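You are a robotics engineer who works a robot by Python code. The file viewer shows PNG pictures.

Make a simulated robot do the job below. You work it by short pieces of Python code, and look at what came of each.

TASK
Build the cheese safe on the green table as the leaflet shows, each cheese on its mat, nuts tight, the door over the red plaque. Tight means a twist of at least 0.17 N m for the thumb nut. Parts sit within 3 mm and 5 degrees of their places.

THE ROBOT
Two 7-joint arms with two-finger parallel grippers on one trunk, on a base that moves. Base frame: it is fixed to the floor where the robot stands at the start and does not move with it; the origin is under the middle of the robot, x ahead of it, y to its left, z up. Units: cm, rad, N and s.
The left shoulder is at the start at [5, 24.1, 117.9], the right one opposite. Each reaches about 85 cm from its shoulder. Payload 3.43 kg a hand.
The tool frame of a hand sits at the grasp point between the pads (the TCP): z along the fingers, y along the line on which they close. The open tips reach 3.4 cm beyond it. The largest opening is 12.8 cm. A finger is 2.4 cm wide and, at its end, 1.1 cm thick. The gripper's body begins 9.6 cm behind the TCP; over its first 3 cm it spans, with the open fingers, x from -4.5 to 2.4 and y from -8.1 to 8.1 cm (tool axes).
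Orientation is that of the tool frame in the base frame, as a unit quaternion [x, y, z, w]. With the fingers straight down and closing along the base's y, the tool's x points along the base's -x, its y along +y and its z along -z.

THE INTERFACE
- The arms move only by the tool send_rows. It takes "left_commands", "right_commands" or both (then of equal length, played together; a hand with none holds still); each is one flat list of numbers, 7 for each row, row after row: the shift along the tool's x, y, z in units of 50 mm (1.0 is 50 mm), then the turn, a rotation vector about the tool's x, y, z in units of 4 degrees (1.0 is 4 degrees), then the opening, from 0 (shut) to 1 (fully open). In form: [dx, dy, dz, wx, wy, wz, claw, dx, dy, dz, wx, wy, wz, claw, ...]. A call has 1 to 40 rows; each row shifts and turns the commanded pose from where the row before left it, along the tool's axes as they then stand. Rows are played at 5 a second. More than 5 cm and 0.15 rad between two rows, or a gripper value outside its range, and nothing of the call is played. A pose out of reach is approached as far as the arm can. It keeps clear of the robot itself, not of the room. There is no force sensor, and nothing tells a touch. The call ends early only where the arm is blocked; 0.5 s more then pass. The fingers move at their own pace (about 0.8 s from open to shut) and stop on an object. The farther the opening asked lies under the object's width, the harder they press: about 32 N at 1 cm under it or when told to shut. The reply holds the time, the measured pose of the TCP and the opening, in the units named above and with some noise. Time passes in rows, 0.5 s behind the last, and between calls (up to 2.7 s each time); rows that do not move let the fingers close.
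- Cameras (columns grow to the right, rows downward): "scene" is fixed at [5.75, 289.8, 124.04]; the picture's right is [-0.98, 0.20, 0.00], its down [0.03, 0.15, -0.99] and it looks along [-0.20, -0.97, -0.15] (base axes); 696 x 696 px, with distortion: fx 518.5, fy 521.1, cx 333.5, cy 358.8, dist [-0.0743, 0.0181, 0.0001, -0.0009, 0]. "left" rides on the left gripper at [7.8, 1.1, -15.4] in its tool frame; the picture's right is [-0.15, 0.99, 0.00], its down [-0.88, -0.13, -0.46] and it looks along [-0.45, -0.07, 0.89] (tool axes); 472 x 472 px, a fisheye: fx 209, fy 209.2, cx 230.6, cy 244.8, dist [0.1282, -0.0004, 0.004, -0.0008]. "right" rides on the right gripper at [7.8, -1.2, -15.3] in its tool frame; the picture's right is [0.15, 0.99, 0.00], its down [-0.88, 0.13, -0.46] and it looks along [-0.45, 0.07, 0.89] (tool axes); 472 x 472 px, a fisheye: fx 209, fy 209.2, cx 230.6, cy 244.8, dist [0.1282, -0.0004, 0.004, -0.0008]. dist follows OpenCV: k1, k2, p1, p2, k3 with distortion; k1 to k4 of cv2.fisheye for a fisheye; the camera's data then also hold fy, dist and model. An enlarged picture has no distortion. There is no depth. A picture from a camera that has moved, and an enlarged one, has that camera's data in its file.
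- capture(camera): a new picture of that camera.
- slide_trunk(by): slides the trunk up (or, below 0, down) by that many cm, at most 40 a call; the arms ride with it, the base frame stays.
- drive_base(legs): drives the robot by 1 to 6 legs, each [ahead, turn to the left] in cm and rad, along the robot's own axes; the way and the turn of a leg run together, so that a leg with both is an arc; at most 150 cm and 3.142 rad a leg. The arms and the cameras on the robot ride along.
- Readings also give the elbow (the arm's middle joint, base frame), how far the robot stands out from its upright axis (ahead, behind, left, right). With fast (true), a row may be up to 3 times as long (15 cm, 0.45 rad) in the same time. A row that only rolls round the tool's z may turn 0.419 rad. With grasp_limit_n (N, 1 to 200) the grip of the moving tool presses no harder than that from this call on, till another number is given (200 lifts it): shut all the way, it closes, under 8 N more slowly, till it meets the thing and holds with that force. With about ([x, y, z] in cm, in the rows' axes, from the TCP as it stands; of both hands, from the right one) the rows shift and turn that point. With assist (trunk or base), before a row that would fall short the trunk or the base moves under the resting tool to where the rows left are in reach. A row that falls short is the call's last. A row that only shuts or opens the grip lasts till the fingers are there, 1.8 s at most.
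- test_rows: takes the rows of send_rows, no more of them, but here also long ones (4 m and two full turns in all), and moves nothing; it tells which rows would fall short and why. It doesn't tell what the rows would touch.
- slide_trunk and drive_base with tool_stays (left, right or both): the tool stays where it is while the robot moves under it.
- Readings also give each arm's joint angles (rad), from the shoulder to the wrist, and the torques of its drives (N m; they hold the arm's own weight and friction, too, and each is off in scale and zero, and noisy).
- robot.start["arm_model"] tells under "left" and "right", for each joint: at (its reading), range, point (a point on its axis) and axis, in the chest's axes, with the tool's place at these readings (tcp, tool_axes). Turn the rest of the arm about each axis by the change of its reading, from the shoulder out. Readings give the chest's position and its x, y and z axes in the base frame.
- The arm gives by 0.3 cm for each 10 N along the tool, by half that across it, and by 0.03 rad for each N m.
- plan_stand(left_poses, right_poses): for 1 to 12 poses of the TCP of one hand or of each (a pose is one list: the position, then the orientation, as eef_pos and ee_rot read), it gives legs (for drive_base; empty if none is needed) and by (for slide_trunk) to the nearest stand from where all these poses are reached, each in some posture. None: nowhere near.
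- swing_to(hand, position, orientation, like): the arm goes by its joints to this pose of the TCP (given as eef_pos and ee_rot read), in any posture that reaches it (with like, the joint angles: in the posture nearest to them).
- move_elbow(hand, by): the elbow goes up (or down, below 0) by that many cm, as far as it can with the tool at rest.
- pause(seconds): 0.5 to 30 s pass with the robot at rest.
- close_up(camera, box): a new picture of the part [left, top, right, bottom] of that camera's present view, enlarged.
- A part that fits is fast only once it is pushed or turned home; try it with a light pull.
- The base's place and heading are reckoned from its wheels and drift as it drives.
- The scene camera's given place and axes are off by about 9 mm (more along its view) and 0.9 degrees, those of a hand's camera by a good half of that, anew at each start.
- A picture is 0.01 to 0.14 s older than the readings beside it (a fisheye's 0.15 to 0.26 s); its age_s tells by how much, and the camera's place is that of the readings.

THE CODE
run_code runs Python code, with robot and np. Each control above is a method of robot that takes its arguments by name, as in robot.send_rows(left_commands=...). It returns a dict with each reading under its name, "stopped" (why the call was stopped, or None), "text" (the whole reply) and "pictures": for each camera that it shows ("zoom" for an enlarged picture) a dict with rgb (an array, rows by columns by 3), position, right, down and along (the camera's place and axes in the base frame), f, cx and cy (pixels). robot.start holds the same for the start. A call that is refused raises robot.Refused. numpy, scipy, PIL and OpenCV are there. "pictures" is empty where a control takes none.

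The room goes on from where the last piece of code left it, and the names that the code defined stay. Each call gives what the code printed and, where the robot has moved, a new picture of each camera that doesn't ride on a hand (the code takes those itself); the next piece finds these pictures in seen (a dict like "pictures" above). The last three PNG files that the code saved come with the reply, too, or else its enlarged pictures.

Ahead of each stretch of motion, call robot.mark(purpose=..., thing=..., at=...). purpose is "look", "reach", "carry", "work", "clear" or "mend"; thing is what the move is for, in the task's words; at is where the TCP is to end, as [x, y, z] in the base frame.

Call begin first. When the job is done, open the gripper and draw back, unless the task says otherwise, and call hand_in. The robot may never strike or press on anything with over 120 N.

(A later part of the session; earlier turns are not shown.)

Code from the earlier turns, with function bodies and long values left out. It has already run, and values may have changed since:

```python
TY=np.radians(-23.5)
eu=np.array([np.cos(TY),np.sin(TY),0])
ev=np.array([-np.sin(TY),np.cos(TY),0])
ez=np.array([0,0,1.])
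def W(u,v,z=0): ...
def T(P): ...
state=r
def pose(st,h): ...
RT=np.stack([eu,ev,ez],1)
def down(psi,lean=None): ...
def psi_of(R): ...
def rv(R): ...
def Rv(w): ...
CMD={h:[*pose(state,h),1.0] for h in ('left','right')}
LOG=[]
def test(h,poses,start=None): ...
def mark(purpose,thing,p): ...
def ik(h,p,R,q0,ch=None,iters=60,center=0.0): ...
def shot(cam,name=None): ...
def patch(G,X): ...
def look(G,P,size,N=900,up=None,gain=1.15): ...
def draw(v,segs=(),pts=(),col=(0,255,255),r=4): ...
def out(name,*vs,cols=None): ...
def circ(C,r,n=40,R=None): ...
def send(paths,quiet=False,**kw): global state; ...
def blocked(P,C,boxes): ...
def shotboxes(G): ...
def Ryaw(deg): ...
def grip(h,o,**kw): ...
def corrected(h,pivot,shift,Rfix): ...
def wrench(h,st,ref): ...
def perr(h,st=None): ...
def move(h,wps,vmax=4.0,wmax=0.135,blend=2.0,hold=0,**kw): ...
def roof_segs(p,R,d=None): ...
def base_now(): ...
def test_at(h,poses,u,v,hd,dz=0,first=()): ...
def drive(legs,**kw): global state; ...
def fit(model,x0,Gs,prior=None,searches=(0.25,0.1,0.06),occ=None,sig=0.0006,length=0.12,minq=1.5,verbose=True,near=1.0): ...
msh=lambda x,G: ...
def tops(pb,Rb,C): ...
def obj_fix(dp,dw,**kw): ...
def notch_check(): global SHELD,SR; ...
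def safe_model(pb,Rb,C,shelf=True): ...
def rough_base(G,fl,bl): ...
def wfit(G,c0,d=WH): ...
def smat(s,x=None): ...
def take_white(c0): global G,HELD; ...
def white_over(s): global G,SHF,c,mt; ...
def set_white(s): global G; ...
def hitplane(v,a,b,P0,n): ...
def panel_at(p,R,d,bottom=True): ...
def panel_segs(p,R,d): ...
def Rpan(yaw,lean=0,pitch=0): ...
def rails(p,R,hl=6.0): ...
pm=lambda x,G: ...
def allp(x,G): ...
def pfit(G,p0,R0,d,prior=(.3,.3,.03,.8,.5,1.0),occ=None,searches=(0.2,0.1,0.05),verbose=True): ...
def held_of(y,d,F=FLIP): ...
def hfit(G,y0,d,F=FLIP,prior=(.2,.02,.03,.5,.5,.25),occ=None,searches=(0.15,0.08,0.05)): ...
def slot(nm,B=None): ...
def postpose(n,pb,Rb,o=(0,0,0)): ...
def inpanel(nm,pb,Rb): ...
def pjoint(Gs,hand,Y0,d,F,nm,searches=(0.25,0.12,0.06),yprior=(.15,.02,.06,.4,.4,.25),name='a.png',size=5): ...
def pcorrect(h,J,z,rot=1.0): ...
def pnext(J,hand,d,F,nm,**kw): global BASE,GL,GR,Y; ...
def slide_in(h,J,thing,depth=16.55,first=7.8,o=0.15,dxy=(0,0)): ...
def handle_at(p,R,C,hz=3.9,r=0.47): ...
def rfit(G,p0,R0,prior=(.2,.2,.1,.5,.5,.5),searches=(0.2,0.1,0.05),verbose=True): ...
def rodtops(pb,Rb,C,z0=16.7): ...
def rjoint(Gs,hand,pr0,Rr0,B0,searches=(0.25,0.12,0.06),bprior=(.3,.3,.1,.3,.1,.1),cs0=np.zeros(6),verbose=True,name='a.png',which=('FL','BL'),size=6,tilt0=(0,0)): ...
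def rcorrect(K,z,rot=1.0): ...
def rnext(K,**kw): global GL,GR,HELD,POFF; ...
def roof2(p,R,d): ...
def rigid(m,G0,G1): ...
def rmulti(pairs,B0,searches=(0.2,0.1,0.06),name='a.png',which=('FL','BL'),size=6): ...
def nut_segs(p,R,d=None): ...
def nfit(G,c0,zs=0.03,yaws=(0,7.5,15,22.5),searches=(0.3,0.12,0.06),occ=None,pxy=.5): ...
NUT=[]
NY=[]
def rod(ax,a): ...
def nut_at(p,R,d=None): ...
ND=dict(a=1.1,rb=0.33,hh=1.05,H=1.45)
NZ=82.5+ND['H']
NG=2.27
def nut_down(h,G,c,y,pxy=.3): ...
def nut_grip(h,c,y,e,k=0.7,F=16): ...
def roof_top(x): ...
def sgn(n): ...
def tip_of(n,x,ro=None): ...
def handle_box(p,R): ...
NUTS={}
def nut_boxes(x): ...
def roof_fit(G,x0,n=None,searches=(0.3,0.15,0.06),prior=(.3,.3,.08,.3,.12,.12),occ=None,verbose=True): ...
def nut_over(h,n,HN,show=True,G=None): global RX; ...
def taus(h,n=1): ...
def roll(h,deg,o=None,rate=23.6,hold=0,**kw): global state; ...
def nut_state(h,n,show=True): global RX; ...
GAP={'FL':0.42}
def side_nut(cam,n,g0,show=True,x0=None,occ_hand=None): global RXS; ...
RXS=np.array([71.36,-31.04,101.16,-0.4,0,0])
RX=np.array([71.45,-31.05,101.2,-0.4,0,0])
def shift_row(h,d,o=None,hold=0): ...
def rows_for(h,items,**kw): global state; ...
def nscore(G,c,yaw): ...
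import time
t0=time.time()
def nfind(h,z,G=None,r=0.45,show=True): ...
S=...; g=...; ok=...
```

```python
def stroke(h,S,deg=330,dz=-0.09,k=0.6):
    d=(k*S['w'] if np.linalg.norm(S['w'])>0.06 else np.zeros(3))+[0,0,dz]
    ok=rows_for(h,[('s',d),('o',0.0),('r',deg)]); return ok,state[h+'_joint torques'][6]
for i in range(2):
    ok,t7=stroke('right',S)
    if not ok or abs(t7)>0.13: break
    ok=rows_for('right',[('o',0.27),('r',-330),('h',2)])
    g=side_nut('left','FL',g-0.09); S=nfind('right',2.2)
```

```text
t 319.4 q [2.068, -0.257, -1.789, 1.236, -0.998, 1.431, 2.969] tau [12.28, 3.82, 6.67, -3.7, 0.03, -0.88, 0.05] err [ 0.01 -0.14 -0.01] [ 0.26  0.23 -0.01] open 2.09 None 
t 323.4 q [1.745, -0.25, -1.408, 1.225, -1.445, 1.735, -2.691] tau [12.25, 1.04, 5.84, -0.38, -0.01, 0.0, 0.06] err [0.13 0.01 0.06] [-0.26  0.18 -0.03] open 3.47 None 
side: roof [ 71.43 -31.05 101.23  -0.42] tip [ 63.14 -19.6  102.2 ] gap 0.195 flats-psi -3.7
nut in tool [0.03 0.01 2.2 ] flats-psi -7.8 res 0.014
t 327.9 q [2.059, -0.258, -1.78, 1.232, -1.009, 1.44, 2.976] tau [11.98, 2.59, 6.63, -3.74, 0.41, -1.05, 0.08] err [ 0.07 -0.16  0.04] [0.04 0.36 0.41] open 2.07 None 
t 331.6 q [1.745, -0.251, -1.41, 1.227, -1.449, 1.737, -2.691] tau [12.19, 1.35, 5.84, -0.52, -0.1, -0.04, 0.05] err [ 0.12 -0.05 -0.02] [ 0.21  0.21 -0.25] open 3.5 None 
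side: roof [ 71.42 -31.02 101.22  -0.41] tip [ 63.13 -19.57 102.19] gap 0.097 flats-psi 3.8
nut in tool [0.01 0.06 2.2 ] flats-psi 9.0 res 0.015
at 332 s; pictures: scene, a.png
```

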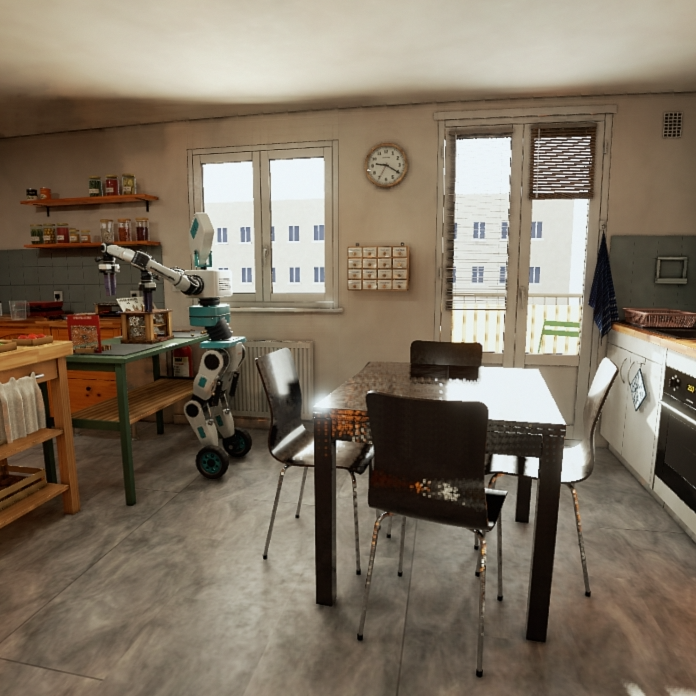

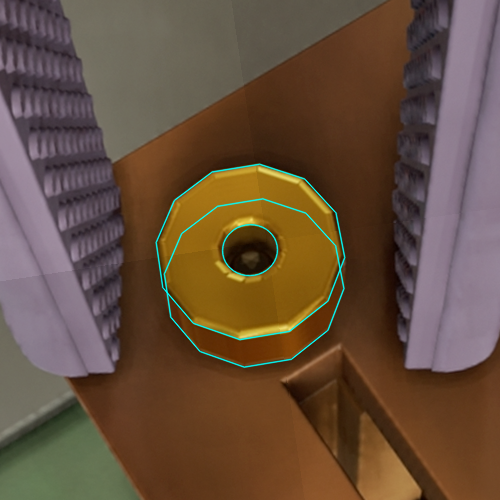

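```python
ok,t7=stroke('right',S,deg=165,dz=-0.04); tot=165
while ok and abs(t7)<0.13 and tot<330:
    ok=rows_for('right',[('r',min(47,330-tot))]); tot+=min(47,330-tot); t7=state['right_joint torques'][6]
print(tot,t7)
g=side_nut('left','FL',0.03); S=nfind('right',2.25)
```

```text
t 335.0 q [1.843, -0.236, -1.527, 1.237, -1.316, 1.628, 0.18] tau [11.54, 2.52, 5.55, -1.23, 0.04, 0.61, 0.07] err [0.11 0.07 0.08] [-0.04  0.32  0.19] open 2.04 None 
t 336.5 q [1.887, -0.243, -1.578, 1.227, -1.255, 1.597, 0.983] tau [11.56, 1.06, 6.49, -1.73, 0.14, -0.68, 0.09] err [ 0.18 -0.05  0.03] [-0.18 -0.09 -0.05] open 2.2 None 
t 337.6 q [1.939, -0.243, -1.639, 1.23, -1.182, 1.546, 1.785] tau [11.94, 2.33, 7.12, -3.42, -0.11, -0.55, 0.03] err [ 0.13 -0.18  0.05] [-0.23 -0.04 -0.07] open 2.21 None 
t 338.7 q [2.004, -0.248, -1.712, 1.234, -1.093, 1.487, 2.581] tau [11.38, 2.87, 5.69, -2.95, 0.04, 0.07, 0.03] err [ 0.14 -0.15  0.1 ] [0.   0.1  0.15] open 2.22 None 
t 340.0 q [2.042, -0.253, -1.758, 1.234, -1.04, 1.452, 2.985] tau [11.33, 3.35, 5.24, -2.85, -0.2, -0.06, -0.06] err [ 0.16 -0.14  0.1 ] [ 0.22  0.07 -0.01] open 2.08 None 
330 -0.06
side: roof [ 71.42 -31.03 101.23  -0.44] tip [ 63.14 -19.58 102.2 ] gap 0.047 flats-psi 2.8
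nut in tool [-0.    0.02  2.25] flats-psi 3.8 res 0.008
at 340 s; pictures: scene, a.png
```

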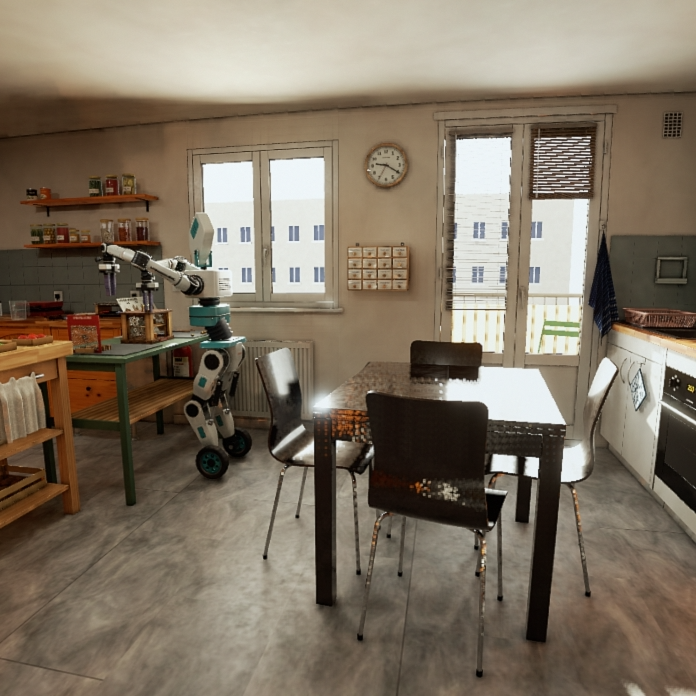

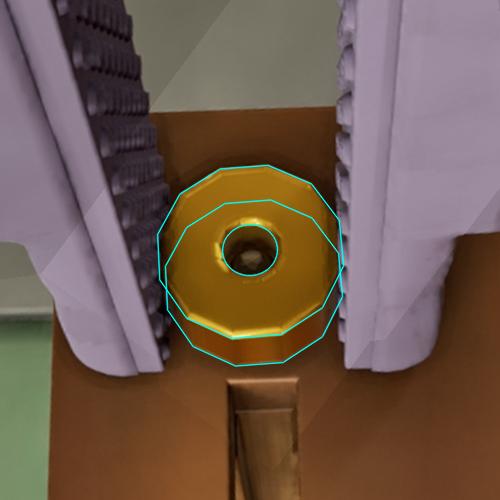

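```python
y0=(psi_of(S['G']['tool'][1])+S['dpsi'])%30; print('nut yaw',y0)
ok=rows_for('right',[('o',0.25),('r',-(90+S['dpsi'])),('o',0.0)],grasp_limit_n=200)
def nyaw(h,z=2.25):
    S=nfind(h,z,r=0.2); y=(psi_of(S['G']['tool'][1])+S['dpsi'])%30; print('  nut yaw %.1f'%y); return S
S=nyaw('right')
for i in range(2):
    ok=rows_for('right',[('r',8)]); S=nyaw('right')
```

```text
nut yaw 2.6980138559602693
t 342.6 q [1.911, -0.237, -1.604, 1.236, -1.223, 1.571, 1.4] tau [11.93, 1.56, 6.38, -2.15, 0.13, -0.38, 0.0] err [ 0.18 -0.21  0.09] [ 0.05  0.06 -0.01] open 2.08 None 
nut in tool [-0.1   0.02  2.25] flats-psi -0.0 res 0.013
  nut yaw 2.8
t 343.2 q [1.92, -0.241, -1.616, 1.23, -1.211, 1.566, 1.527] tau [12.02, 1.27, 6.33, -2.64, 0.3, -0.68, 0.25] err [ 0.19 -0.2   0.09] [-0.14  0.24 -0.5 ] open 2.05 None 
nut in tool [-0.11  0.01  2.25] flats-psi 2.3 res 0.013
  nut yaw 27.5
t 343.7 q [1.929, -0.241, -1.627, 1.234, -1.199, 1.555, 1.662] tau [11.81, 1.66, 6.22, -2.56, 0.2, -0.68, 0.38] err [ 0.17 -0.21  0.09] [-0.09  0.37 -0.74] open 2.05 None 
nut in tool [-0.1   0.01  2.25] flats-psi 9.0 res 0.015
  nut yaw 26.5
at 344 s; pictures: scene, a.png
```

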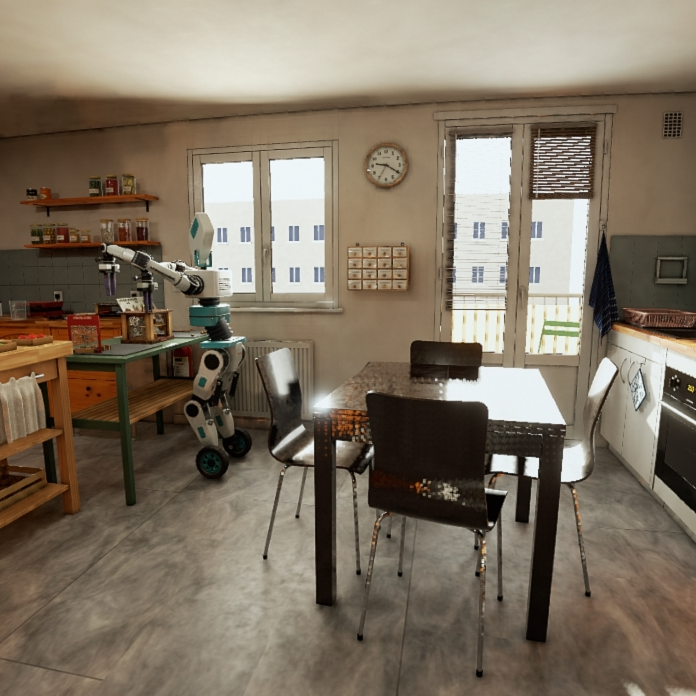

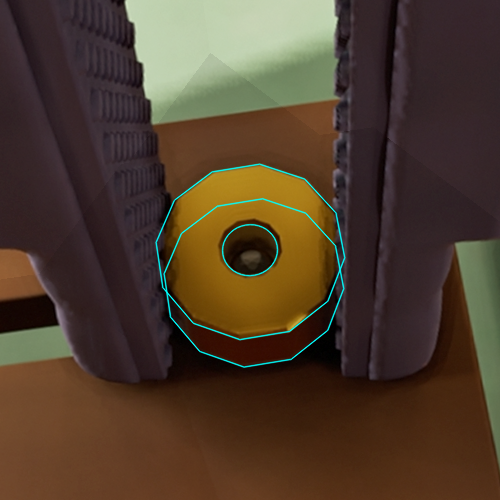

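```python
NUTS['FL']=1.45
p0=CMD['right'][0]; ps0=psi_of(CMD['right'][1]); print(ps0)
b,h0=base_now(); D=Rv([0,0,np.radians(8)]); via=b+D@(W(52.5,-62,108)-b)
wp=[dict(p=p0+[0,0,5],v=3),dict(p=(p0+via)/2*[1,1,0]+[0,0,111],R=down(45)),dict(p=via,R=down(108))]
t=test('right',[(w['p'],w.get('R',CMD['right'][1])) for w in wp])
bu,bv=T(b)[:2]; hd=np.degrees(h0-TY)-8
t2=test_at('right',[(NUT[1]+[0,0,8],down(112.6)),(NUT[1]+[0,0,2.3],down(112.6)),(W(54,-58,106),down(160)),(tip_of('FR',RX)+[0,0,8],down(222)),(tip_of('FR',RX)+[0,0,3],down(222))],bu,bv,hd,first=[(w['p'],w.get('R',CMD['right'][1])) for w in wp])
if 'every' in t['text'] and 'every' in t2['text']:
    mark('clear','thumb nut',p0+[0,0,5]); grip('right',0.3,quiet=True)
    S=nyaw('right')
    mark('reach','thumb nut',NUT[1]+[0,0,2.3])
    ok=move('right',wp,vmax=4.5,wmax=0.145)
    if ok: drive([(0,np.radians(-8))])
```

```text
-13.24129871818863
every row is in reach
-8.96529785208615 0 every row is in reach
nut in tool [-0.08  0.05  2.25] flats-psi 9.8 res 0.018
  nut yaw 26.8
t 348.5 rows 19 chest z 118.22
right T [ 56.23 -57.92 108.13] psi 108.0 open 3.88 | err [ 0.11 -0.01  0.13] deg [ 0.2   0.16 -0.01] q [1.752, 1.063, -1.251, 2.25, -1.182, 1.874, -0.641] tau [7.91, -1.86, 4.73, -2.05, 0.09, 0.1, -0.01]
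base [ 25.19 -33.58] heading -9.2 None {} t 349.8
left T [ 78.26  -5.11 116.21] psi -8.2 open 3.93 | err [-0.29 -0.07  0.11] deg [ 0.   -0.    0.06] q [2.332, 0.878, -2.049, 1.363, -1.143, 1.799, 0.438] tau [12.03, -4.56, 5.15, -2.38, -0.13, 0.03, -0.01]
right T [ 52.32 -62.08 108.11] psi 99.7 open 3.88 | err [-0.08 -0.2   0.06] deg [-0.18  0.03  0.  ] q [1.756, 1.058, -1.253, 2.253, -1.185, 1.88, -0.632] tau [8.11, -1.6, 5.05, -2.2, -0.01, 0.0, -0.01]
at 350 s; pictures: scene, a.png
```

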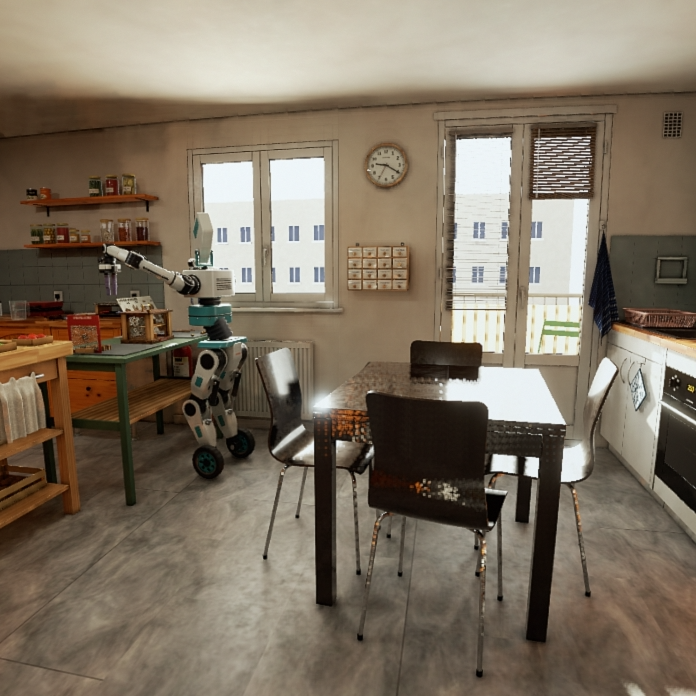

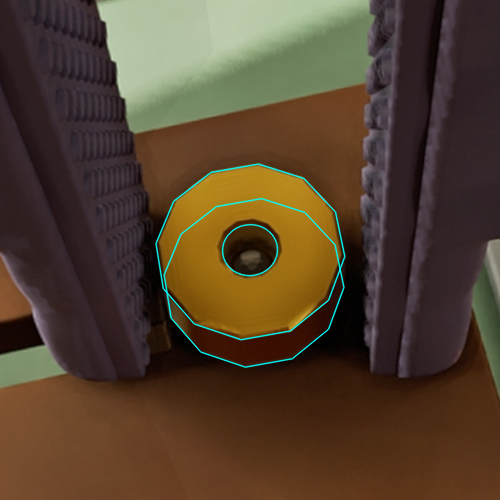

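```python
G=shot('right'); GL=shot('left')
v=look(G,W(53,-60,84),34,N=900,up=eu); draw(v,pts=NUT[:3],r=6)
RXS=roof_fit(GL,RXS,searches=(1.0,0.6,0.3,0.15,0.06),prior=(1,1,.1,1.5,.12,.12))
v2=look(GL,W(71.5,-24,101),30,N=900,up=-ev); draw(v2,roof_segs(*roof_top(RXS))); out('a.png',v,v2)
```

```text
fit [71.311, -31.121, 101.263, -0.458, 0.117, 0.081] 
 sd [0.006, 0.008, 0.015, 0.026, 0.042, 0.061] [(111, 107, 0.39)]
at 350 s; pictures: a.png
```

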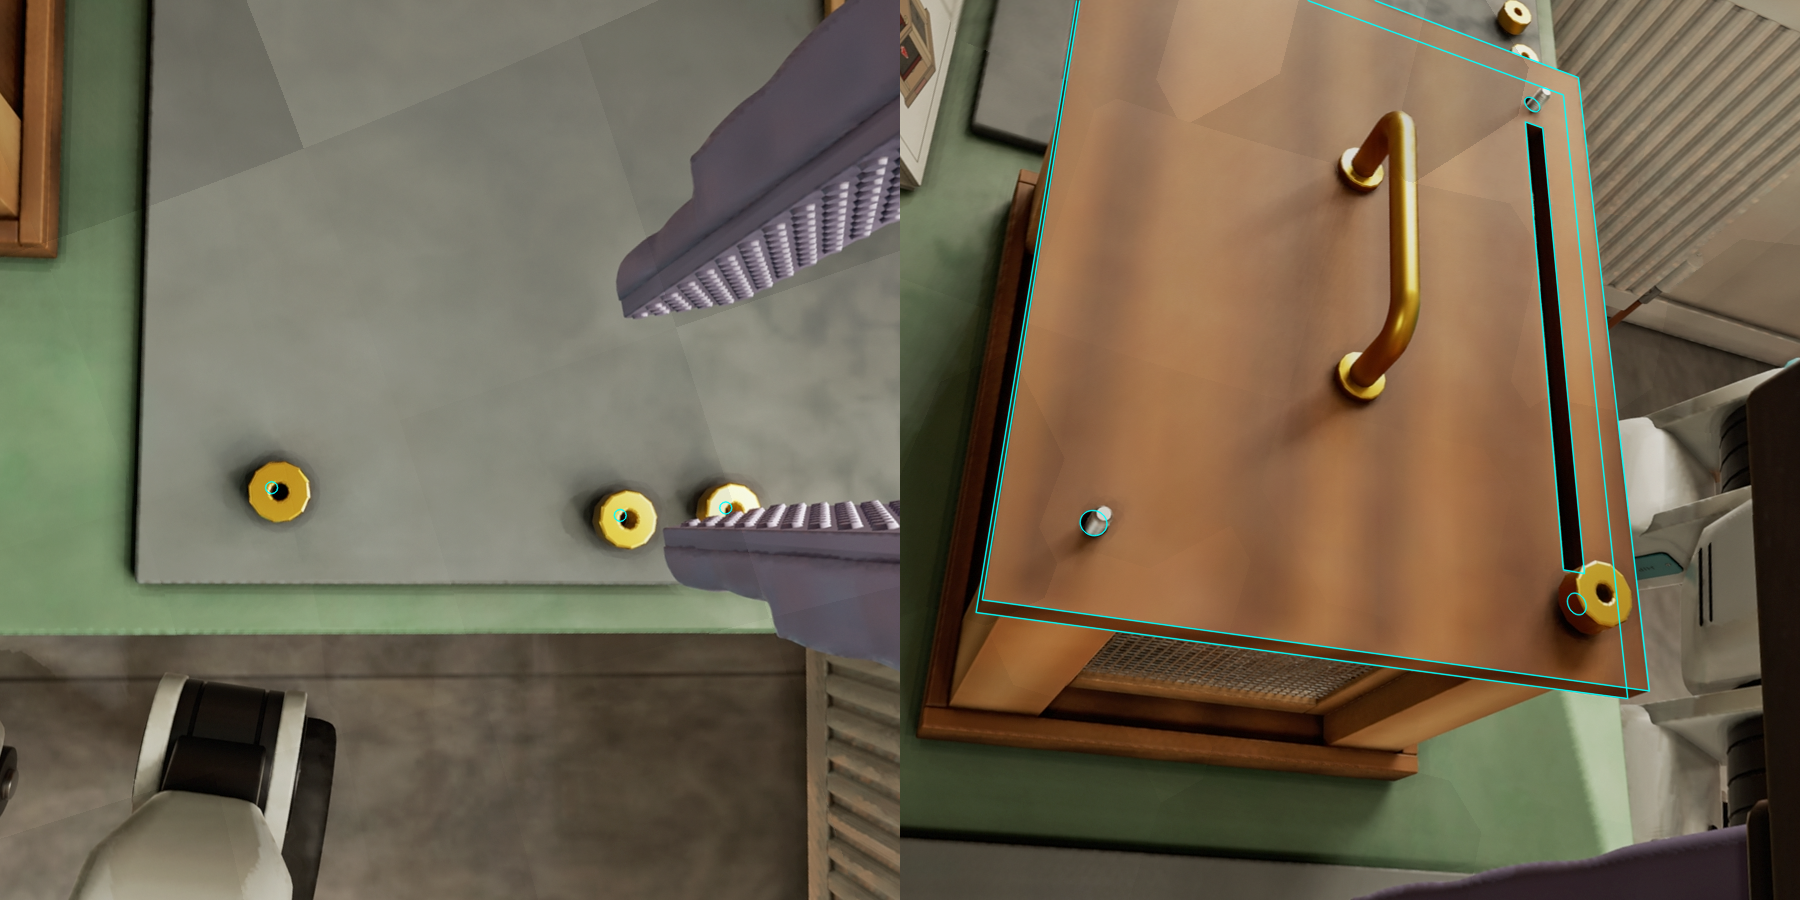

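```python
print(state['clock'], T(CMD['right'][0]))
G=shot('right'); sh_=RT@[-0.13,-0.27,0]
for i in (0,1):
    NUT[i],NY[i]=nfit(G,np.r_[(NUT[i]+sh_)[:2],NZ],zs=0.01)
NUT[2]=np.r_[(NUT[2]+sh_)[:2],NZ]
ps_=90+NY[1]%30; Rg=down(ps_); gr=NUT[1]+[0,0,NG]; print(ps_)
mark('reach','thumb nut',gr)
ok=move('right',[dict(p=gr+[0,0,8],R=Rg),dict(p=gr+[0,0,3.2],v=2.5)],vmax=4.5,hold=2)
G=shot('right'); c,y=nfit(G,NUT[1],zs=0.01); print('in tool',G['tool'][1].T@(c-G['tool'][0]))
NUT[2],NY[2]=nfit(G,NUT[2],zs=0.01)
v=look(G,c,12,N=600,up=eu); draw(v,nut_segs(c,Ryaw(y))+nut_segs(NUT[2],Ryaw(NY[2]))); out('a.png',v)
```

```text
349.8 [ 52.41 -61.87 108.05]
nut [ 51.41 -53.65  83.95] yaw 6.7 a,rb [1.09 0.33] res 0.009 66
nut [ 50.37 -66.92  83.95] yaw 22.8 a,rb [1.08 0.35] res 0.015 63
112.82872528008487
t 352.5 rows 10 chest z 118.22
right T [ 50.39 -67.32  89.49] psi 112.5 open 3.88 | err [ 0.02 -0.4   0.07] deg [ 0.   0.  -0.3] q [1.279, 1.339, -1.471, 2.374, -1.749, 1.494, -1.087] tau [6.87, 0.89, 5.28, 0.77, 0.04, 0.03, -0.02]
nut [ 50.56 -66.95  83.95] yaw 21.0 a,rb [1.1  0.35] res 0.008 66
in tool [0.29 0.3  5.6 ]
nut [ 50.84 -71.24  83.95] yaw 17.9 a,rb [1.04 0.38] res 0.015 64
at 353 s; pictures: scene, a.png
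```

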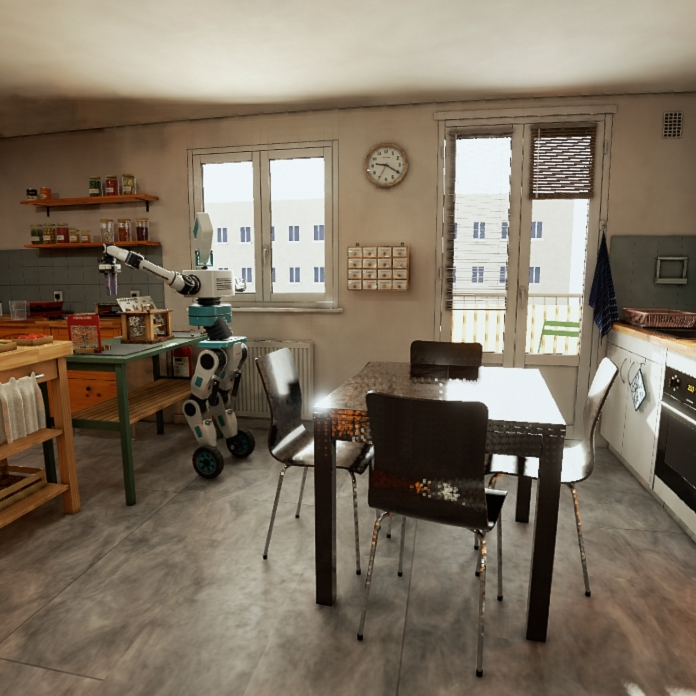

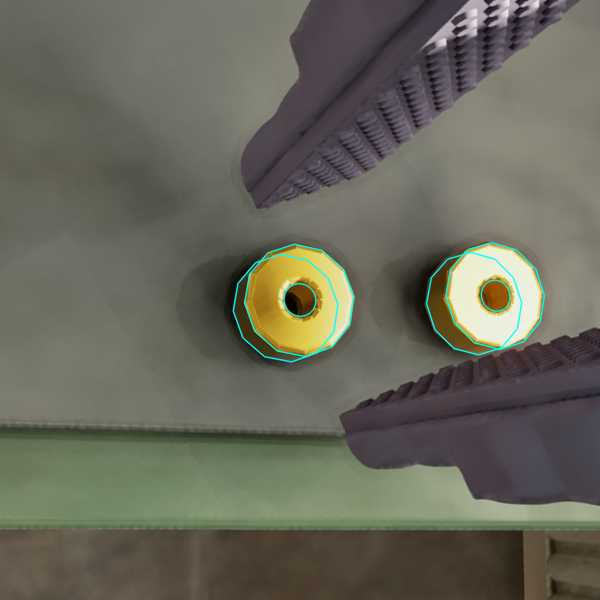

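```python
G,c,y,e=nut_down('right',G,c,y)
if np.abs(e[:2]).max()<0.3 and abs(e[2]-NG)<0.2:
    G,c,y,HN=nut_grip('right',c,y,e,k=0.5)
v=look(G,c,6,N=600,up=eu); draw(v,nut_segs(c,Ryaw(y))); out('a.png',v)
RX=RXS.copy(); RX[:2]+=[0.1,0.1]; RX[2]=101.2; RX[4:]=0
for ps_ in (215,230):
    q,e_,m,el=ik('right',tip_of('FR',RX)+[0,0,3.9],down(ps_),np.array([2.0,.3,-1.7,1.7,-1.1,1.5,-2.6]),None,iters=120,center=0.0); print(ps_,np.round(q,2))
```

```text
nut [ 50.52 -66.88  83.95] yaw 19.5 a,rb [1.03 0.4 ] res 0.012 56
in tool [ 0.01 -0.15  2.26] psi 111.18835194945147
nut [ 50.62 -66.77  83.95] yaw 15.2 a,rb [1.1  0.35] res 0.008 48
held [0.03 0.01 2.26] open 2.06 psi 111.21109719600099
215 [ 2.03  0.3  -1.73  1.76 -1.14  1.48 -2.51]
230 [ 2.    0.31 -1.7   1.76 -1.17  1.51 -2.76]
at 355 s; pictures: scene, a.png
```

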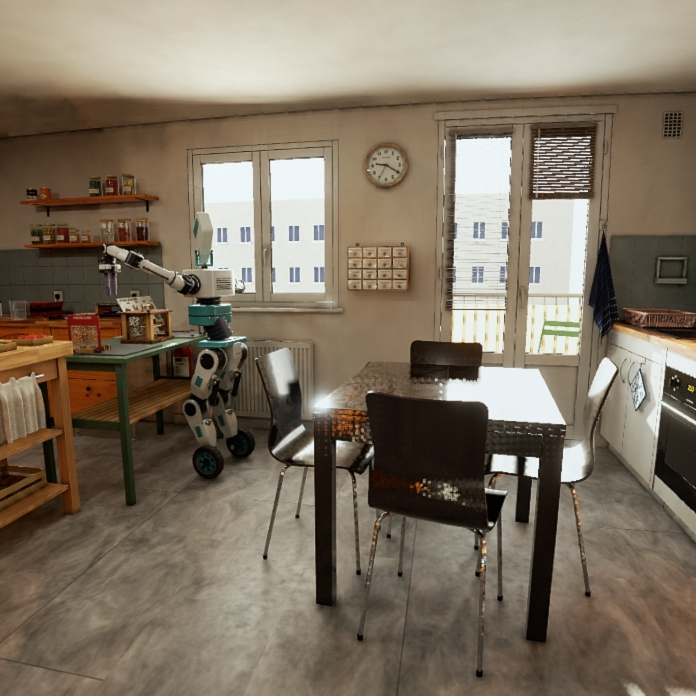

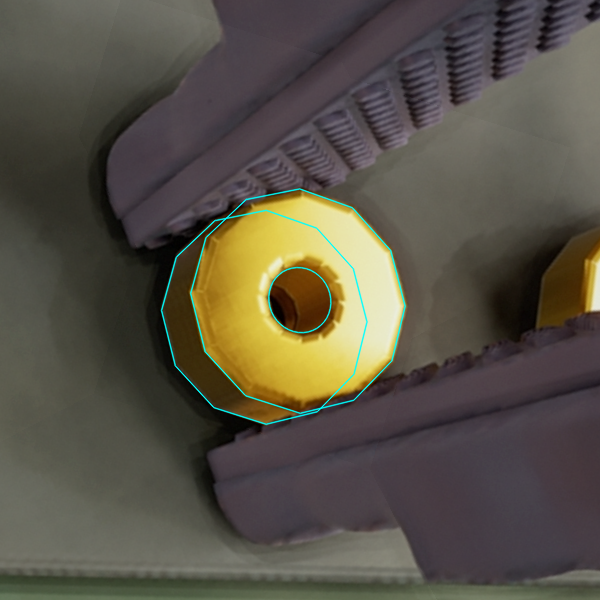

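```python
def nut_hover(h,n,HN,Rt):
    "from 4 cm above the rod down to 2 mm above it"
    global RX
    G=shot(h); tp_,tR=G['tool']; cn=tp_+tR@HN; nb=[(cn-[0,0,.6],Rv([0,0,a]),(1.1,1.1,.55)) for a in(0,.52,1.05)]
    RX=roof_fit(G,RX,occ=nb,searches=(0.5,0.3,0.15,0.06),prior=(.5,.5,.1,.6,.12,.12)); tip=tip_of(n,RX); print('tip in tool',tR.T@(tip-tp_))
    v=look(G,tip,10,N=700,up=-tR[:,0]); draw(v,roof_segs(*roof_top(RX))+[circ(tip,.205)]+nut_segs(cn,tR@np.diag([1,-1,-1]))); out('b.png',v)
    return G,cn+tR[:,2]*ND['H'],tip,T(np.degrees(np.cross(-tR[:,2],ez)))
Rt=down(233); tg=tip_of('FR',RX)+[0,0,4.3+ND['H']]-Rt@HN; p0=CMD['right'][0]; bias=-(pose(state,'right')[0]-p0)*[1,1,0]*0.6
wp=[dict(p=p0+[0,0,5],v=3),dict(p=W(53,-60,104),R=down(150)),dict(p=W(59,-48,111),R=down(205)),dict(p=tg+bias+[0,0,0.8],R=Rt),dict(p=tg+bias,v=1.5)]
t=test('right',[(w['p'],w.get('R',Rt)) for w in wp[1:]]+[(tg-[0,0,5],Rt)])
if 'every' in t['text']:
    mark('carry','thumb nut',tg-[0,0,4.8])
    ok=move('right',wp,vmax=4.5,wmax=0.145,hold=2)
    G,bot,tip,tilt=nut_hover('right','FR',HN,Rt); print(tilt)
```

```text
every row is in reach
t 359.4 rows 21 chest z 118.14
right T [ 63.02 -42.33 110.17] psi -127.3 open 2.07 | err [ 0.1  -0.24  0.03] deg [ 0.02  0.16 -0.32] q [1.876, 0.305, -1.428, 1.707, -1.243, 1.756, -2.77] tau [11.98, 0.57, 6.56, -1.74, 0.0, 0.07, 0.07]
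fit [71.675, -30.974, 101.324, -0.558, -0.051, -0.058] 
 sd [0.007, 0.006, 0.043, 0.029, 0.11, 0.112] [(47, 41, 0.42)]
tip in tool [-0.32 -0.    7.97]
[-0.05 -0.16  0.  ]
at 359 s; pictures: scene, b.png
```

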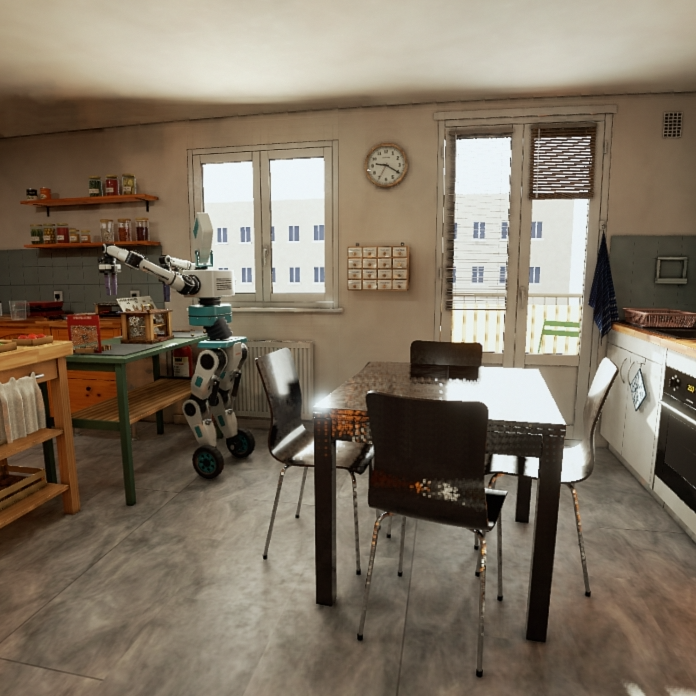

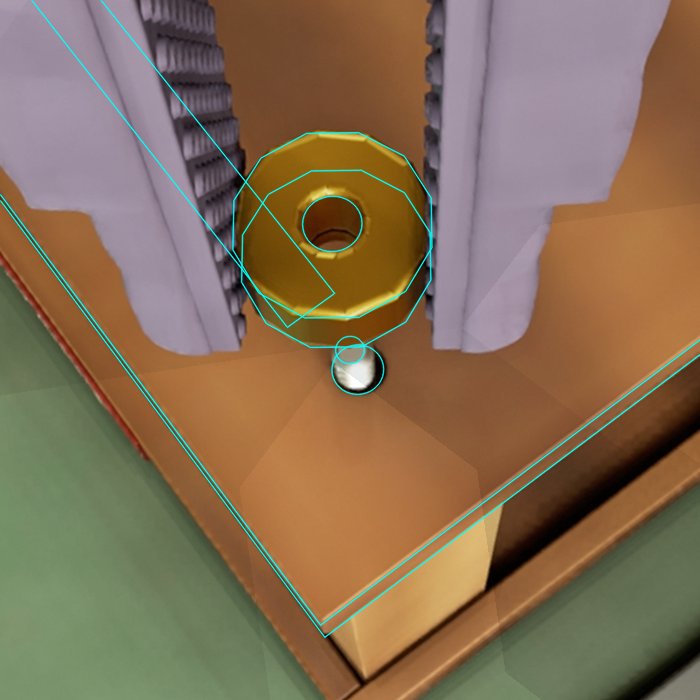

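```python
p,R=corrected('right',bot,tip+[0,0,0.2]-bot,Rv(RT@np.radians([0,-0.1,0])))
ok=move('right',[dict(p=p,R=R,v=1.6)],blend=1.0,hold=2)
bot,tip,tilt=nut_over('right','FR',HN)
def side_rel(cam,n,HN):
    "held nut against the rod, from the resting hand's camera"
    global RXS
    G=shot(cam); h='right' if cam=='left' else 'left'; tp_,tR=pose(state,h); c0=tp_+tR@HN
    nb=[(c0-[0,0,.7],Rv([0,0,a]),(1.15,1.15,.9)) for a in(0,.52,1.05)]
    RXS=roof_fit(G,RXS,searches=(0.4,0.2,0.1,0.06),verbose=False,prior=(.5,.5,.1,1,.12,.12),occ=nb); tip=tip_of(n,RXS)
    op=state[h+'_opening']; fb=[(tp_+tR@[0,s*(op/2+.7),-3],tR,(1.25,0.68,6.4)) for s in(-1,1)]
    y=fit(lambda y,G: nut_at(tip+RT@y[:3],Ryaw(y[3])),[0,0,(c0-tip)[2],psi_of(tR)],[G],prior=[.15,.15,.08,5],searches=(0.25,0.12,0.06),length=0.08,verbose=False,occ=fb)
    d=T(tip-G['full']['position']); d/=np.linalg.norm(d[:2]); print('side: nut bottom - tip',y[:3]-[0,0,1.45],'view',d,'points',len(fit.O[0][1]))
side_rel('left','FR',HN)
```

```text
t 360.7 rows 6 chest z 118.14
right T [ 63.1  -42.   105.98] psi -127.3 open 2.07 | err [-0.02 -0.19 -0.11] deg [ 0.02  0.26 -0.32] q [1.806, 0.307, -1.471, 1.752, -1.314, 1.693, -2.751] tau [12.55, 0.02, 6.77, -1.46, 0.02, 0.07, 0.01]
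roof [ 71.52 -30.88 101.33  -0.42  -0.07  -0.03] 
nut bottom - tip [0.02 0.   0.03] turn needed [-0.15 -0.14]
side: nut bottom - tip [-0.09 -0.05  0.18] view [-0.55 -0.84 -0.7 ] points 48
at 361 s; pictures: scene, a.png
```

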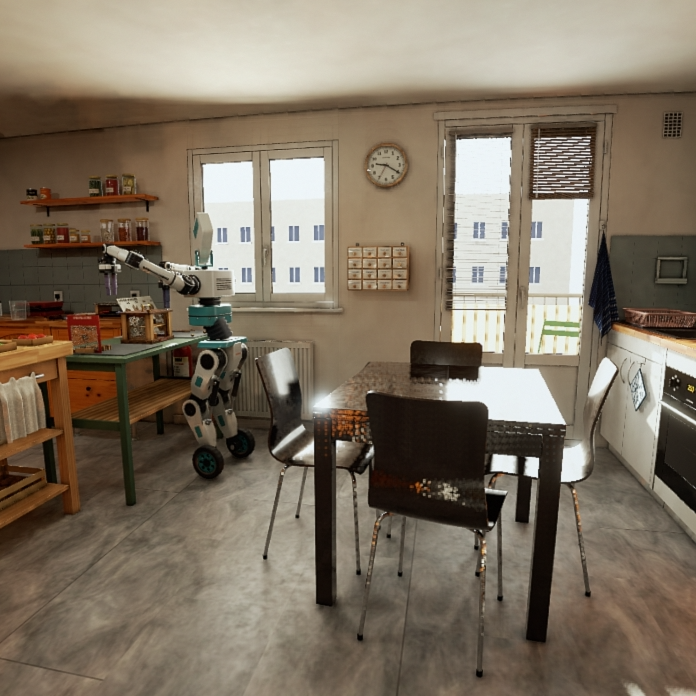

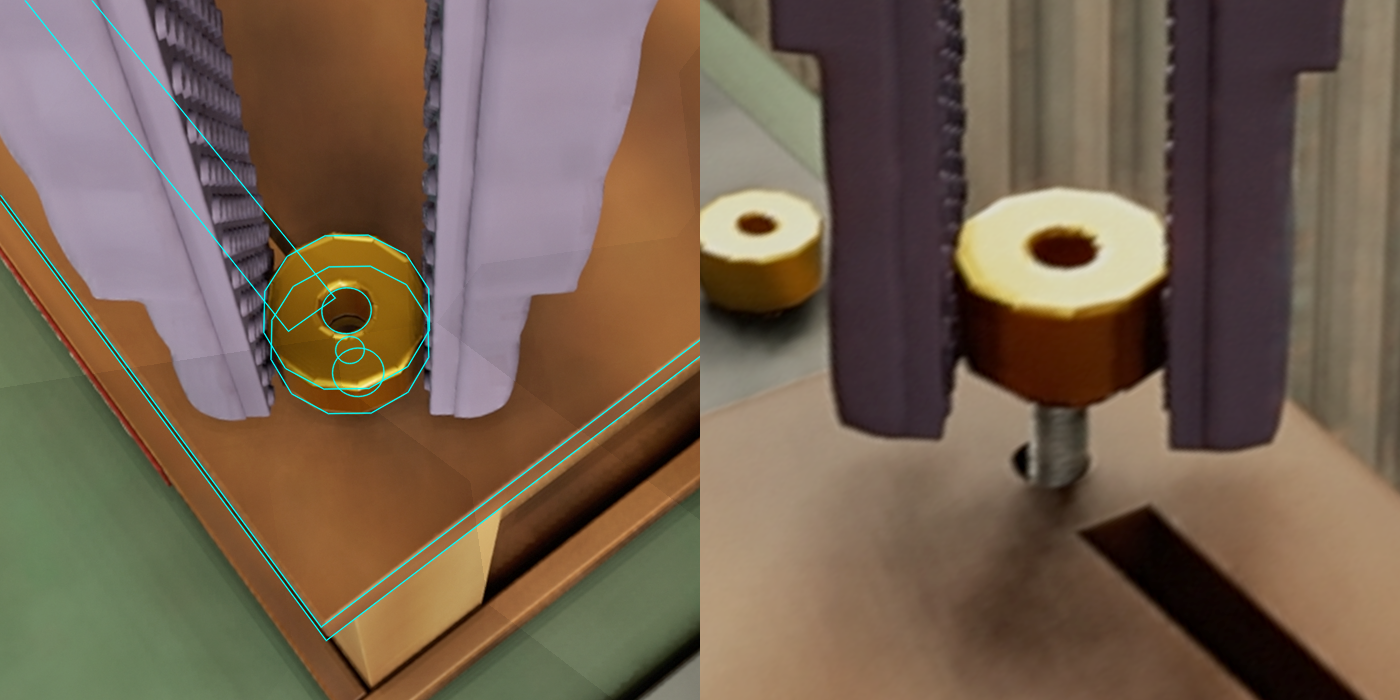

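```python
ref=state; e0=perr('right')
ok=move('right',[dict(p=CMD['right'][0]+RT@[0.02,0.0,-0.78],n=3)],blend=0.01,hold=1)
print('lag',perr('right')-e0,'wrench',wrench('right',state,ref))
bot,tip,tilt=nut_over('right','FR',HN); side_rel('left','FR',HN); g=side_nut('left','FR',0.44)
```

```text
t 361.8 rows 5 chest z 118.14
right T [ 63.22 -42.06 105.34] psi -127.3 open 2.08 | err [ 0.08 -0.24  0.03] deg [ 0.09  0.17 -0.32] q [1.794, 0.311, -1.48, 1.761, -1.328, 1.682, -2.749] tau [10.95, 0.29, 5.92, -1.02, -0.14, 0.08, -0.05]
lag [ 0.1  -0.06  0.14] wrench (array([0.94, 1.84, 4.44]), array([-0.6 ,  0.29, -0.1 ]))
roof [ 71.58 -30.97 101.35  -0.39  -0.06   0.03] 
nut bottom - tip [ 0.07 -0.01 -0.67] turn needed [-0.15 -0.04]
side: nut bottom - tip [-0.09 -0.14 -0.43] view [-0.54 -0.84 -0.7 ] points 51
side: roof [ 71.32 -31.01 101.21  -0.4 ] tip [ 62.86 -42.24 102.12] gap 0.627 flats-psi 0.6
at 362 s; pictures: scene, a.png
```

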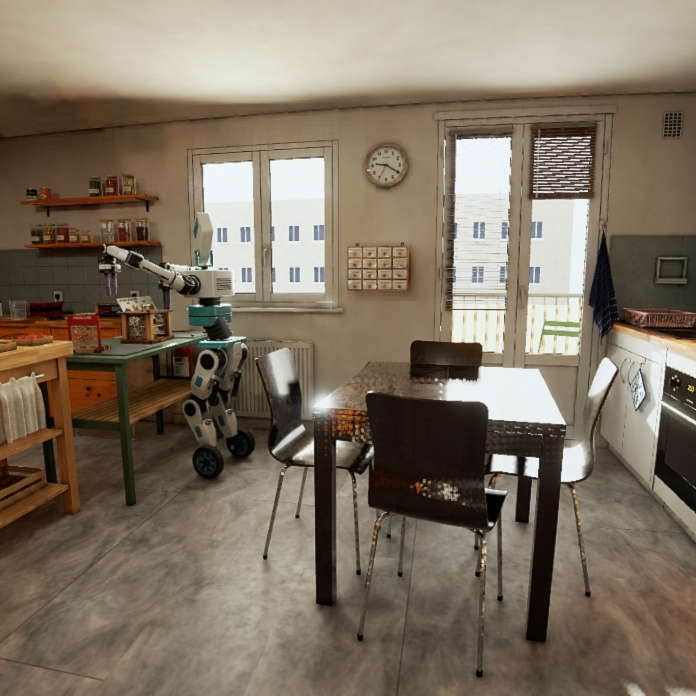

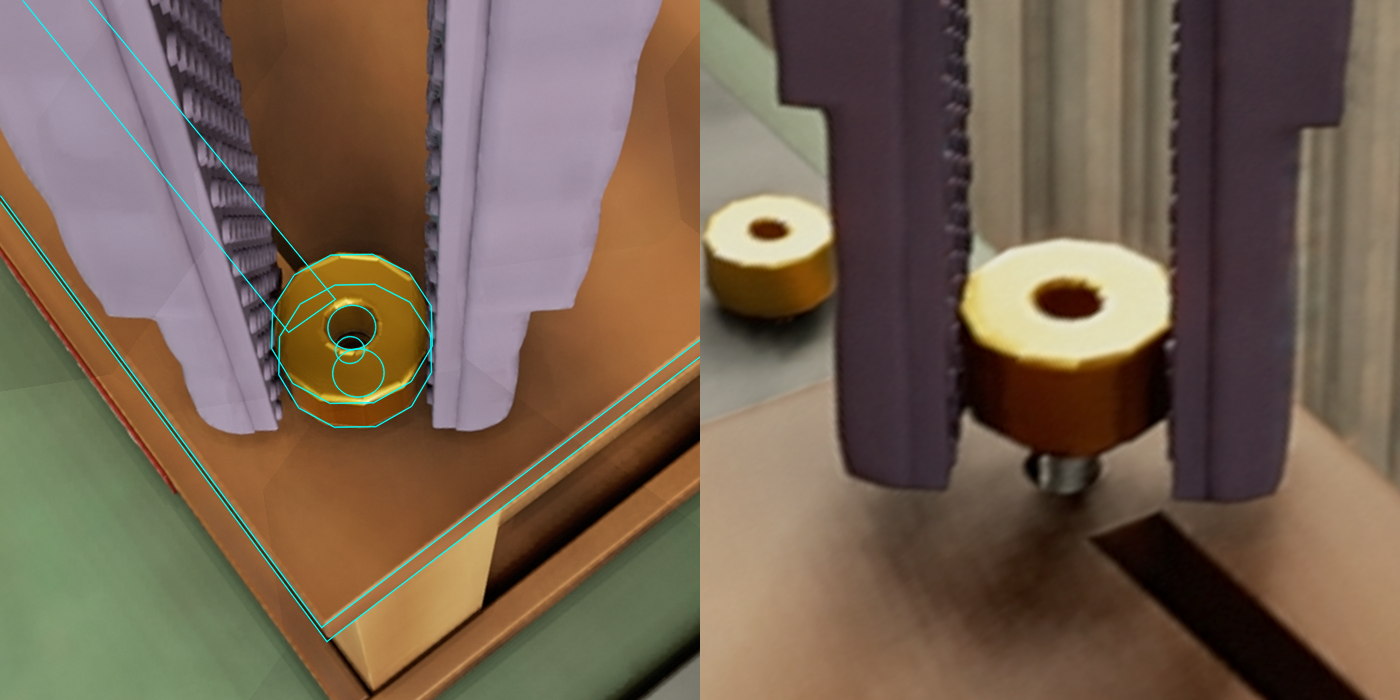

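```python
SG={'right':1,'left':-1}   # sign of the wrist's torque reading when tightening
def run_down(h,n,cam,g0,strokes=4,z=2.22):
    global S
    g=g0; mark('work','thumb nut',CMD[h][0]-[0,0,0.4])
    for i in range(strokes):
        if i==0: ok=rows_for(h,[('r',330)]); t7=state[h+'_joint torques'][6]
        else: ok,t7=stroke(h,S,dz=0.0 if i==1 else -0.09)
        if not ok or abs(t7)>0.15 or state[h+'_opening']>2.17: print('stop at stroke',i); return False
        ok=rows_for(h,[('o',0.27),('r',-330),('h',2)])
        if cam: g=side_nut(cam,n,g-0.09)
        S=nfind(h,z if i==0 else z+0.09)
        if not ok or S['res']>0.022 or np.linalg.norm(S['w'])>0.35: print('check at stroke',i); return False
    return True
ok=run_down('right','FR','left',0.627); print(ok)
```

```text
t 365.1 q [2.4, 0.148, -2.173, 1.761, -0.75, 1.133, 2.691] tau [11.82, 2.06, 4.42, -5.37, -0.52, -0.46, 0.06] err [ 0.01 -0.26 -0.01] [-0.3  -0.1   0.17] open 2.09 None 
t 369.2 q [1.792, 0.311, -1.48, 1.763, -1.332, 1.682, -2.754] tau [11.73, 0.48, 6.2, -1.04, -0.09, -0.05, 0.07] err [ 0.06 -0.26 -0.01] [-0.19  0.03 -0.16] open 3.44 None 
side: roof [ 71.34 -31.04 101.21  -0.41] tip [ 62.88 -42.26 102.12] gap 0.383 flats-psi -4.2
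nut in tool [ 0.08 -0.02  2.22] flats-psi -7.9 res 0.014
t 373.8 q [2.386, 0.164, -2.155, 1.768, -0.777, 1.143, 2.71] tau [11.54, 1.24, 5.18, -5.46, 0.15, -0.68, 0.07] err [-0.02 -0.29 -0.19] [-0.1   0.01  0.17] open 2.07 None 
t 377.7 q [1.78, 0.311, -1.468, 1.765, -1.342, 1.693, -2.751] tau [11.88, -0.3, 6.76, -1.66, 0.04, 0.0, 0.06] err [-0.   -0.15 -0.12] [ 0.03  0.09 -0.16] open 3.48 None 
side: roof [ 71.32 -31.03 101.2   -0.41] tip [ 62.87 -42.25 102.11] gap 0.303 flats-psi 2.3
nut in tool [-0.01  0.    2.31] flats-psi 5.7 res 0.011
t 382.2 q [2.372, 0.169, -2.14, 1.768, -0.796, 1.157, 2.726] tau [11.76, 0.87, 6.15, -5.3, 0.27, -1.29, 0.05] err [-0.05 -0.39 -0.14] [-0.27  0.31  0.32] open 2.11 None 
t 386.2 q [1.777, 0.307, -1.471, 1.766, -1.347, 1.693, -2.747] tau [12.58, -0.36, 6.32, -1.55, -0.03, 0.11, 0.05] err [ 0.01 -0.22 -0.05] [ 0.14  0.12 -0.3 ] open 3.49 None 
side: roof [ 71.4  -30.98 101.18  -0.42] tip [ 62.94 -42.2  102.09] gap 0.214 flats-psi -3.3
nut in tool [ 0.01 -0.03  2.31] flats-psi -8.2 res 0.011
t 390.7 q [2.361, 0.171, -2.133, 1.766, -0.808, 1.161, 2.73] tau [11.85, 1.13, 6.01, -5.62, 0.08, -0.9, 0.07] err [-0.07 -0.46 -0.15] [-0.17  0.37  0.07] open 2.06 None 
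t 394.8 q [1.775, 0.309, -1.468, 1.768, -1.347, 1.693, -2.751] tau [11.87, 0.29, 6.68, -1.48, 0.04, -0.03, 0.04] err [ 0.06 -0.19 -0.01] [-0.08  0.06 -0.16] open 3.47 None 
side: roof [ 71.37 -31.   101.17  -0.43] tip [ 62.91 -42.22 102.08] gap 0.126 flats-psi 2.5
nut in tool [-0.02 -0.02  2.31] flats-psi 6.1 res 0.010
True
at 395 s; pictures: scene, a.png
```

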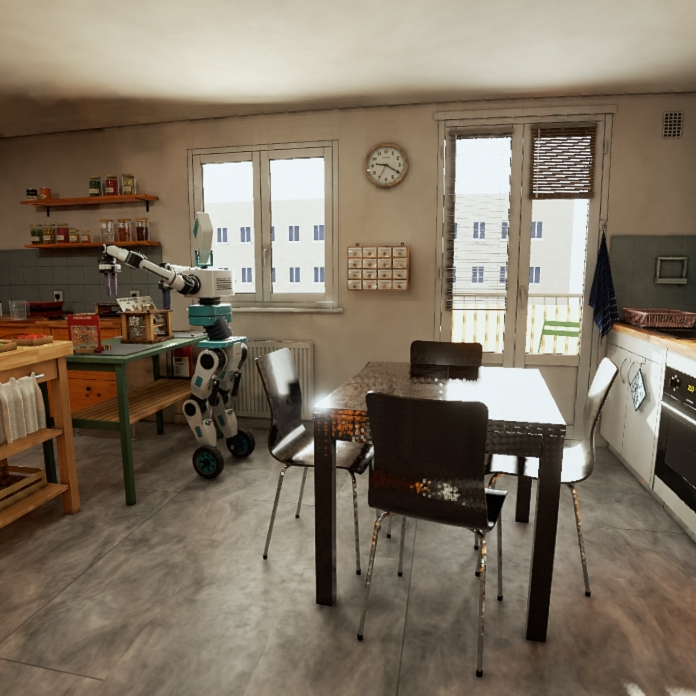

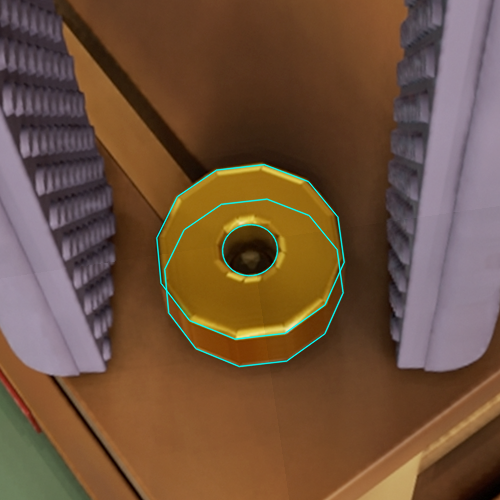

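```python
def tighten(h,S,first=150,step=15,lim=330,goal=0.29):
    d=(0.6*S['w'] if np.linalg.norm(S['w'])>0.06 else np.zeros(3))+[0,0,-0.06]
    ok=rows_for(h,[('s',d),('o',0.0),('r',first)],grasp_limit_n=200); tot=first
    while ok:
        t7=SG[h]*state[h+'_joint torques'][6]
        if t7>goal: return True,tot
        if state[h+'_opening']>2.14: print('pads ride on the corners'); return False,tot
        s=7 if t7>0.15 else step
        if tot+s>lim: return False,tot
        ok=rows_for(h,[('r',s)]); tot+=s
    return False,tot
ok,tot=tighten('right',S); print(ok,tot)
g=side_nut('left','FR',0.06); S=nyaw('right')
```

```text
t 397.6 q [1.96, 0.309, -1.676, 1.768, -1.206, 1.524, -0.175] tau [11.84, -1.21, 7.17, -2.49, 0.16, -1.25, 0.04] err [-0.06 -0.35 -0.2 ] [ 0.07 -0.42  0.27] open 2.18 None 
pads ride on the corners
False 150
side: roof [ 71.32 -31.07 101.17  -0.42] tip [ 62.86 -42.29 102.08] gap 0.083 flats-psi -1.3
nut in tool [-0.02  0.01  2.25] flats-psi 9.0 res 0.012
  nut yaw 1.7
at 398 s; pictures: scene, a.png
```

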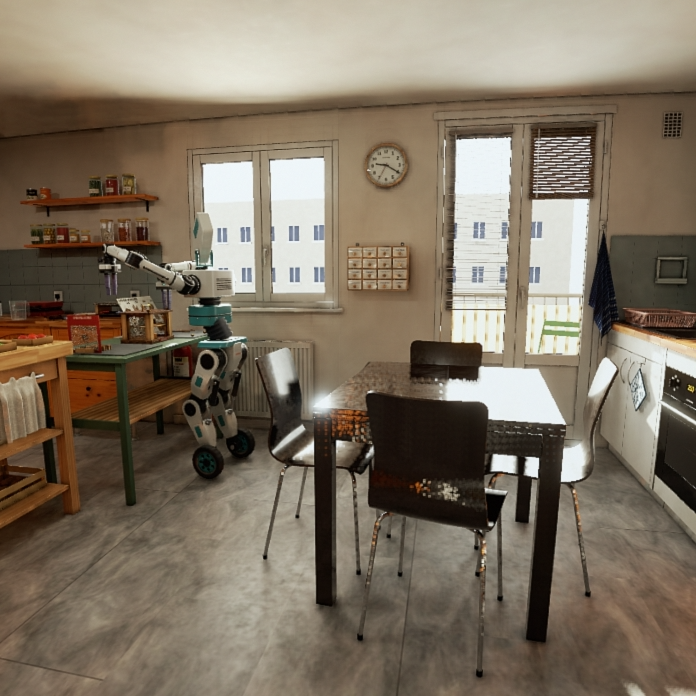

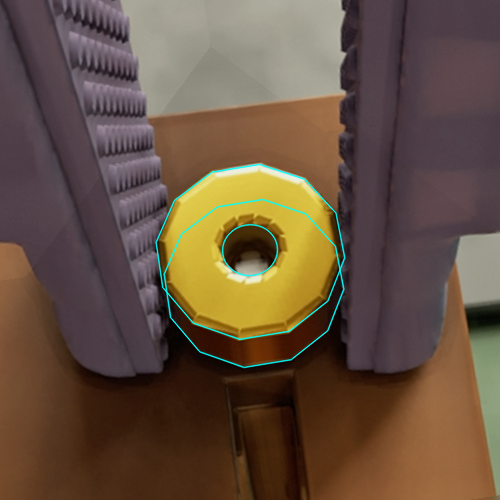

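```python
for i in range(3):
    ok=rows_for('right',[('r',10)]); S=nyaw('right')
    if state['right_joint torques'][6]>0.29: break
```

```text
t 398.3 q [1.99, 0.307, -1.707, 1.768, -1.182, 1.492, -0.014] tau [11.36, -0.16, 6.45, -2.84, 0.11, -0.07, 0.02] err [-0.01 -0.23 -0.1 ] [ 0.1  -0.03  0.06] open 2.04 None 
nut in tool [-0.2   0.02  2.25] flats-psi -7.7 res 0.011
  nut yaw 5.2
t 398.9 q [2.002, 0.305, -1.723, 1.768, -1.171, 1.48, 0.152] tau [11.8, -0.26, 5.86, -2.33, 0.11, -0.12, 0.1] err [ 0.01 -0.25 -0.1 ] [ 0.09 -0.05 -0.02] open 2.04 None 
nut in tool [-0.2   0.01  2.25] flats-psi -7.9 res 0.011
  nut yaw 25.1
t 399.4 q [2.016, 0.302, -1.738, 1.766, -1.159, 1.466, 0.321] tau [12.19, 0.02, 6.0, -2.21, 0.05, -0.26, 0.12] err [ 0.02 -0.25 -0.1 ] [ 0.08 -0.06 -0.05] open 2.04 None 
nut in tool [-0.21  0.02  2.25] flats-psi -8.3 res 0.010
  nut yaw 14.6
at 399 s; pictures: scene, a.png
```

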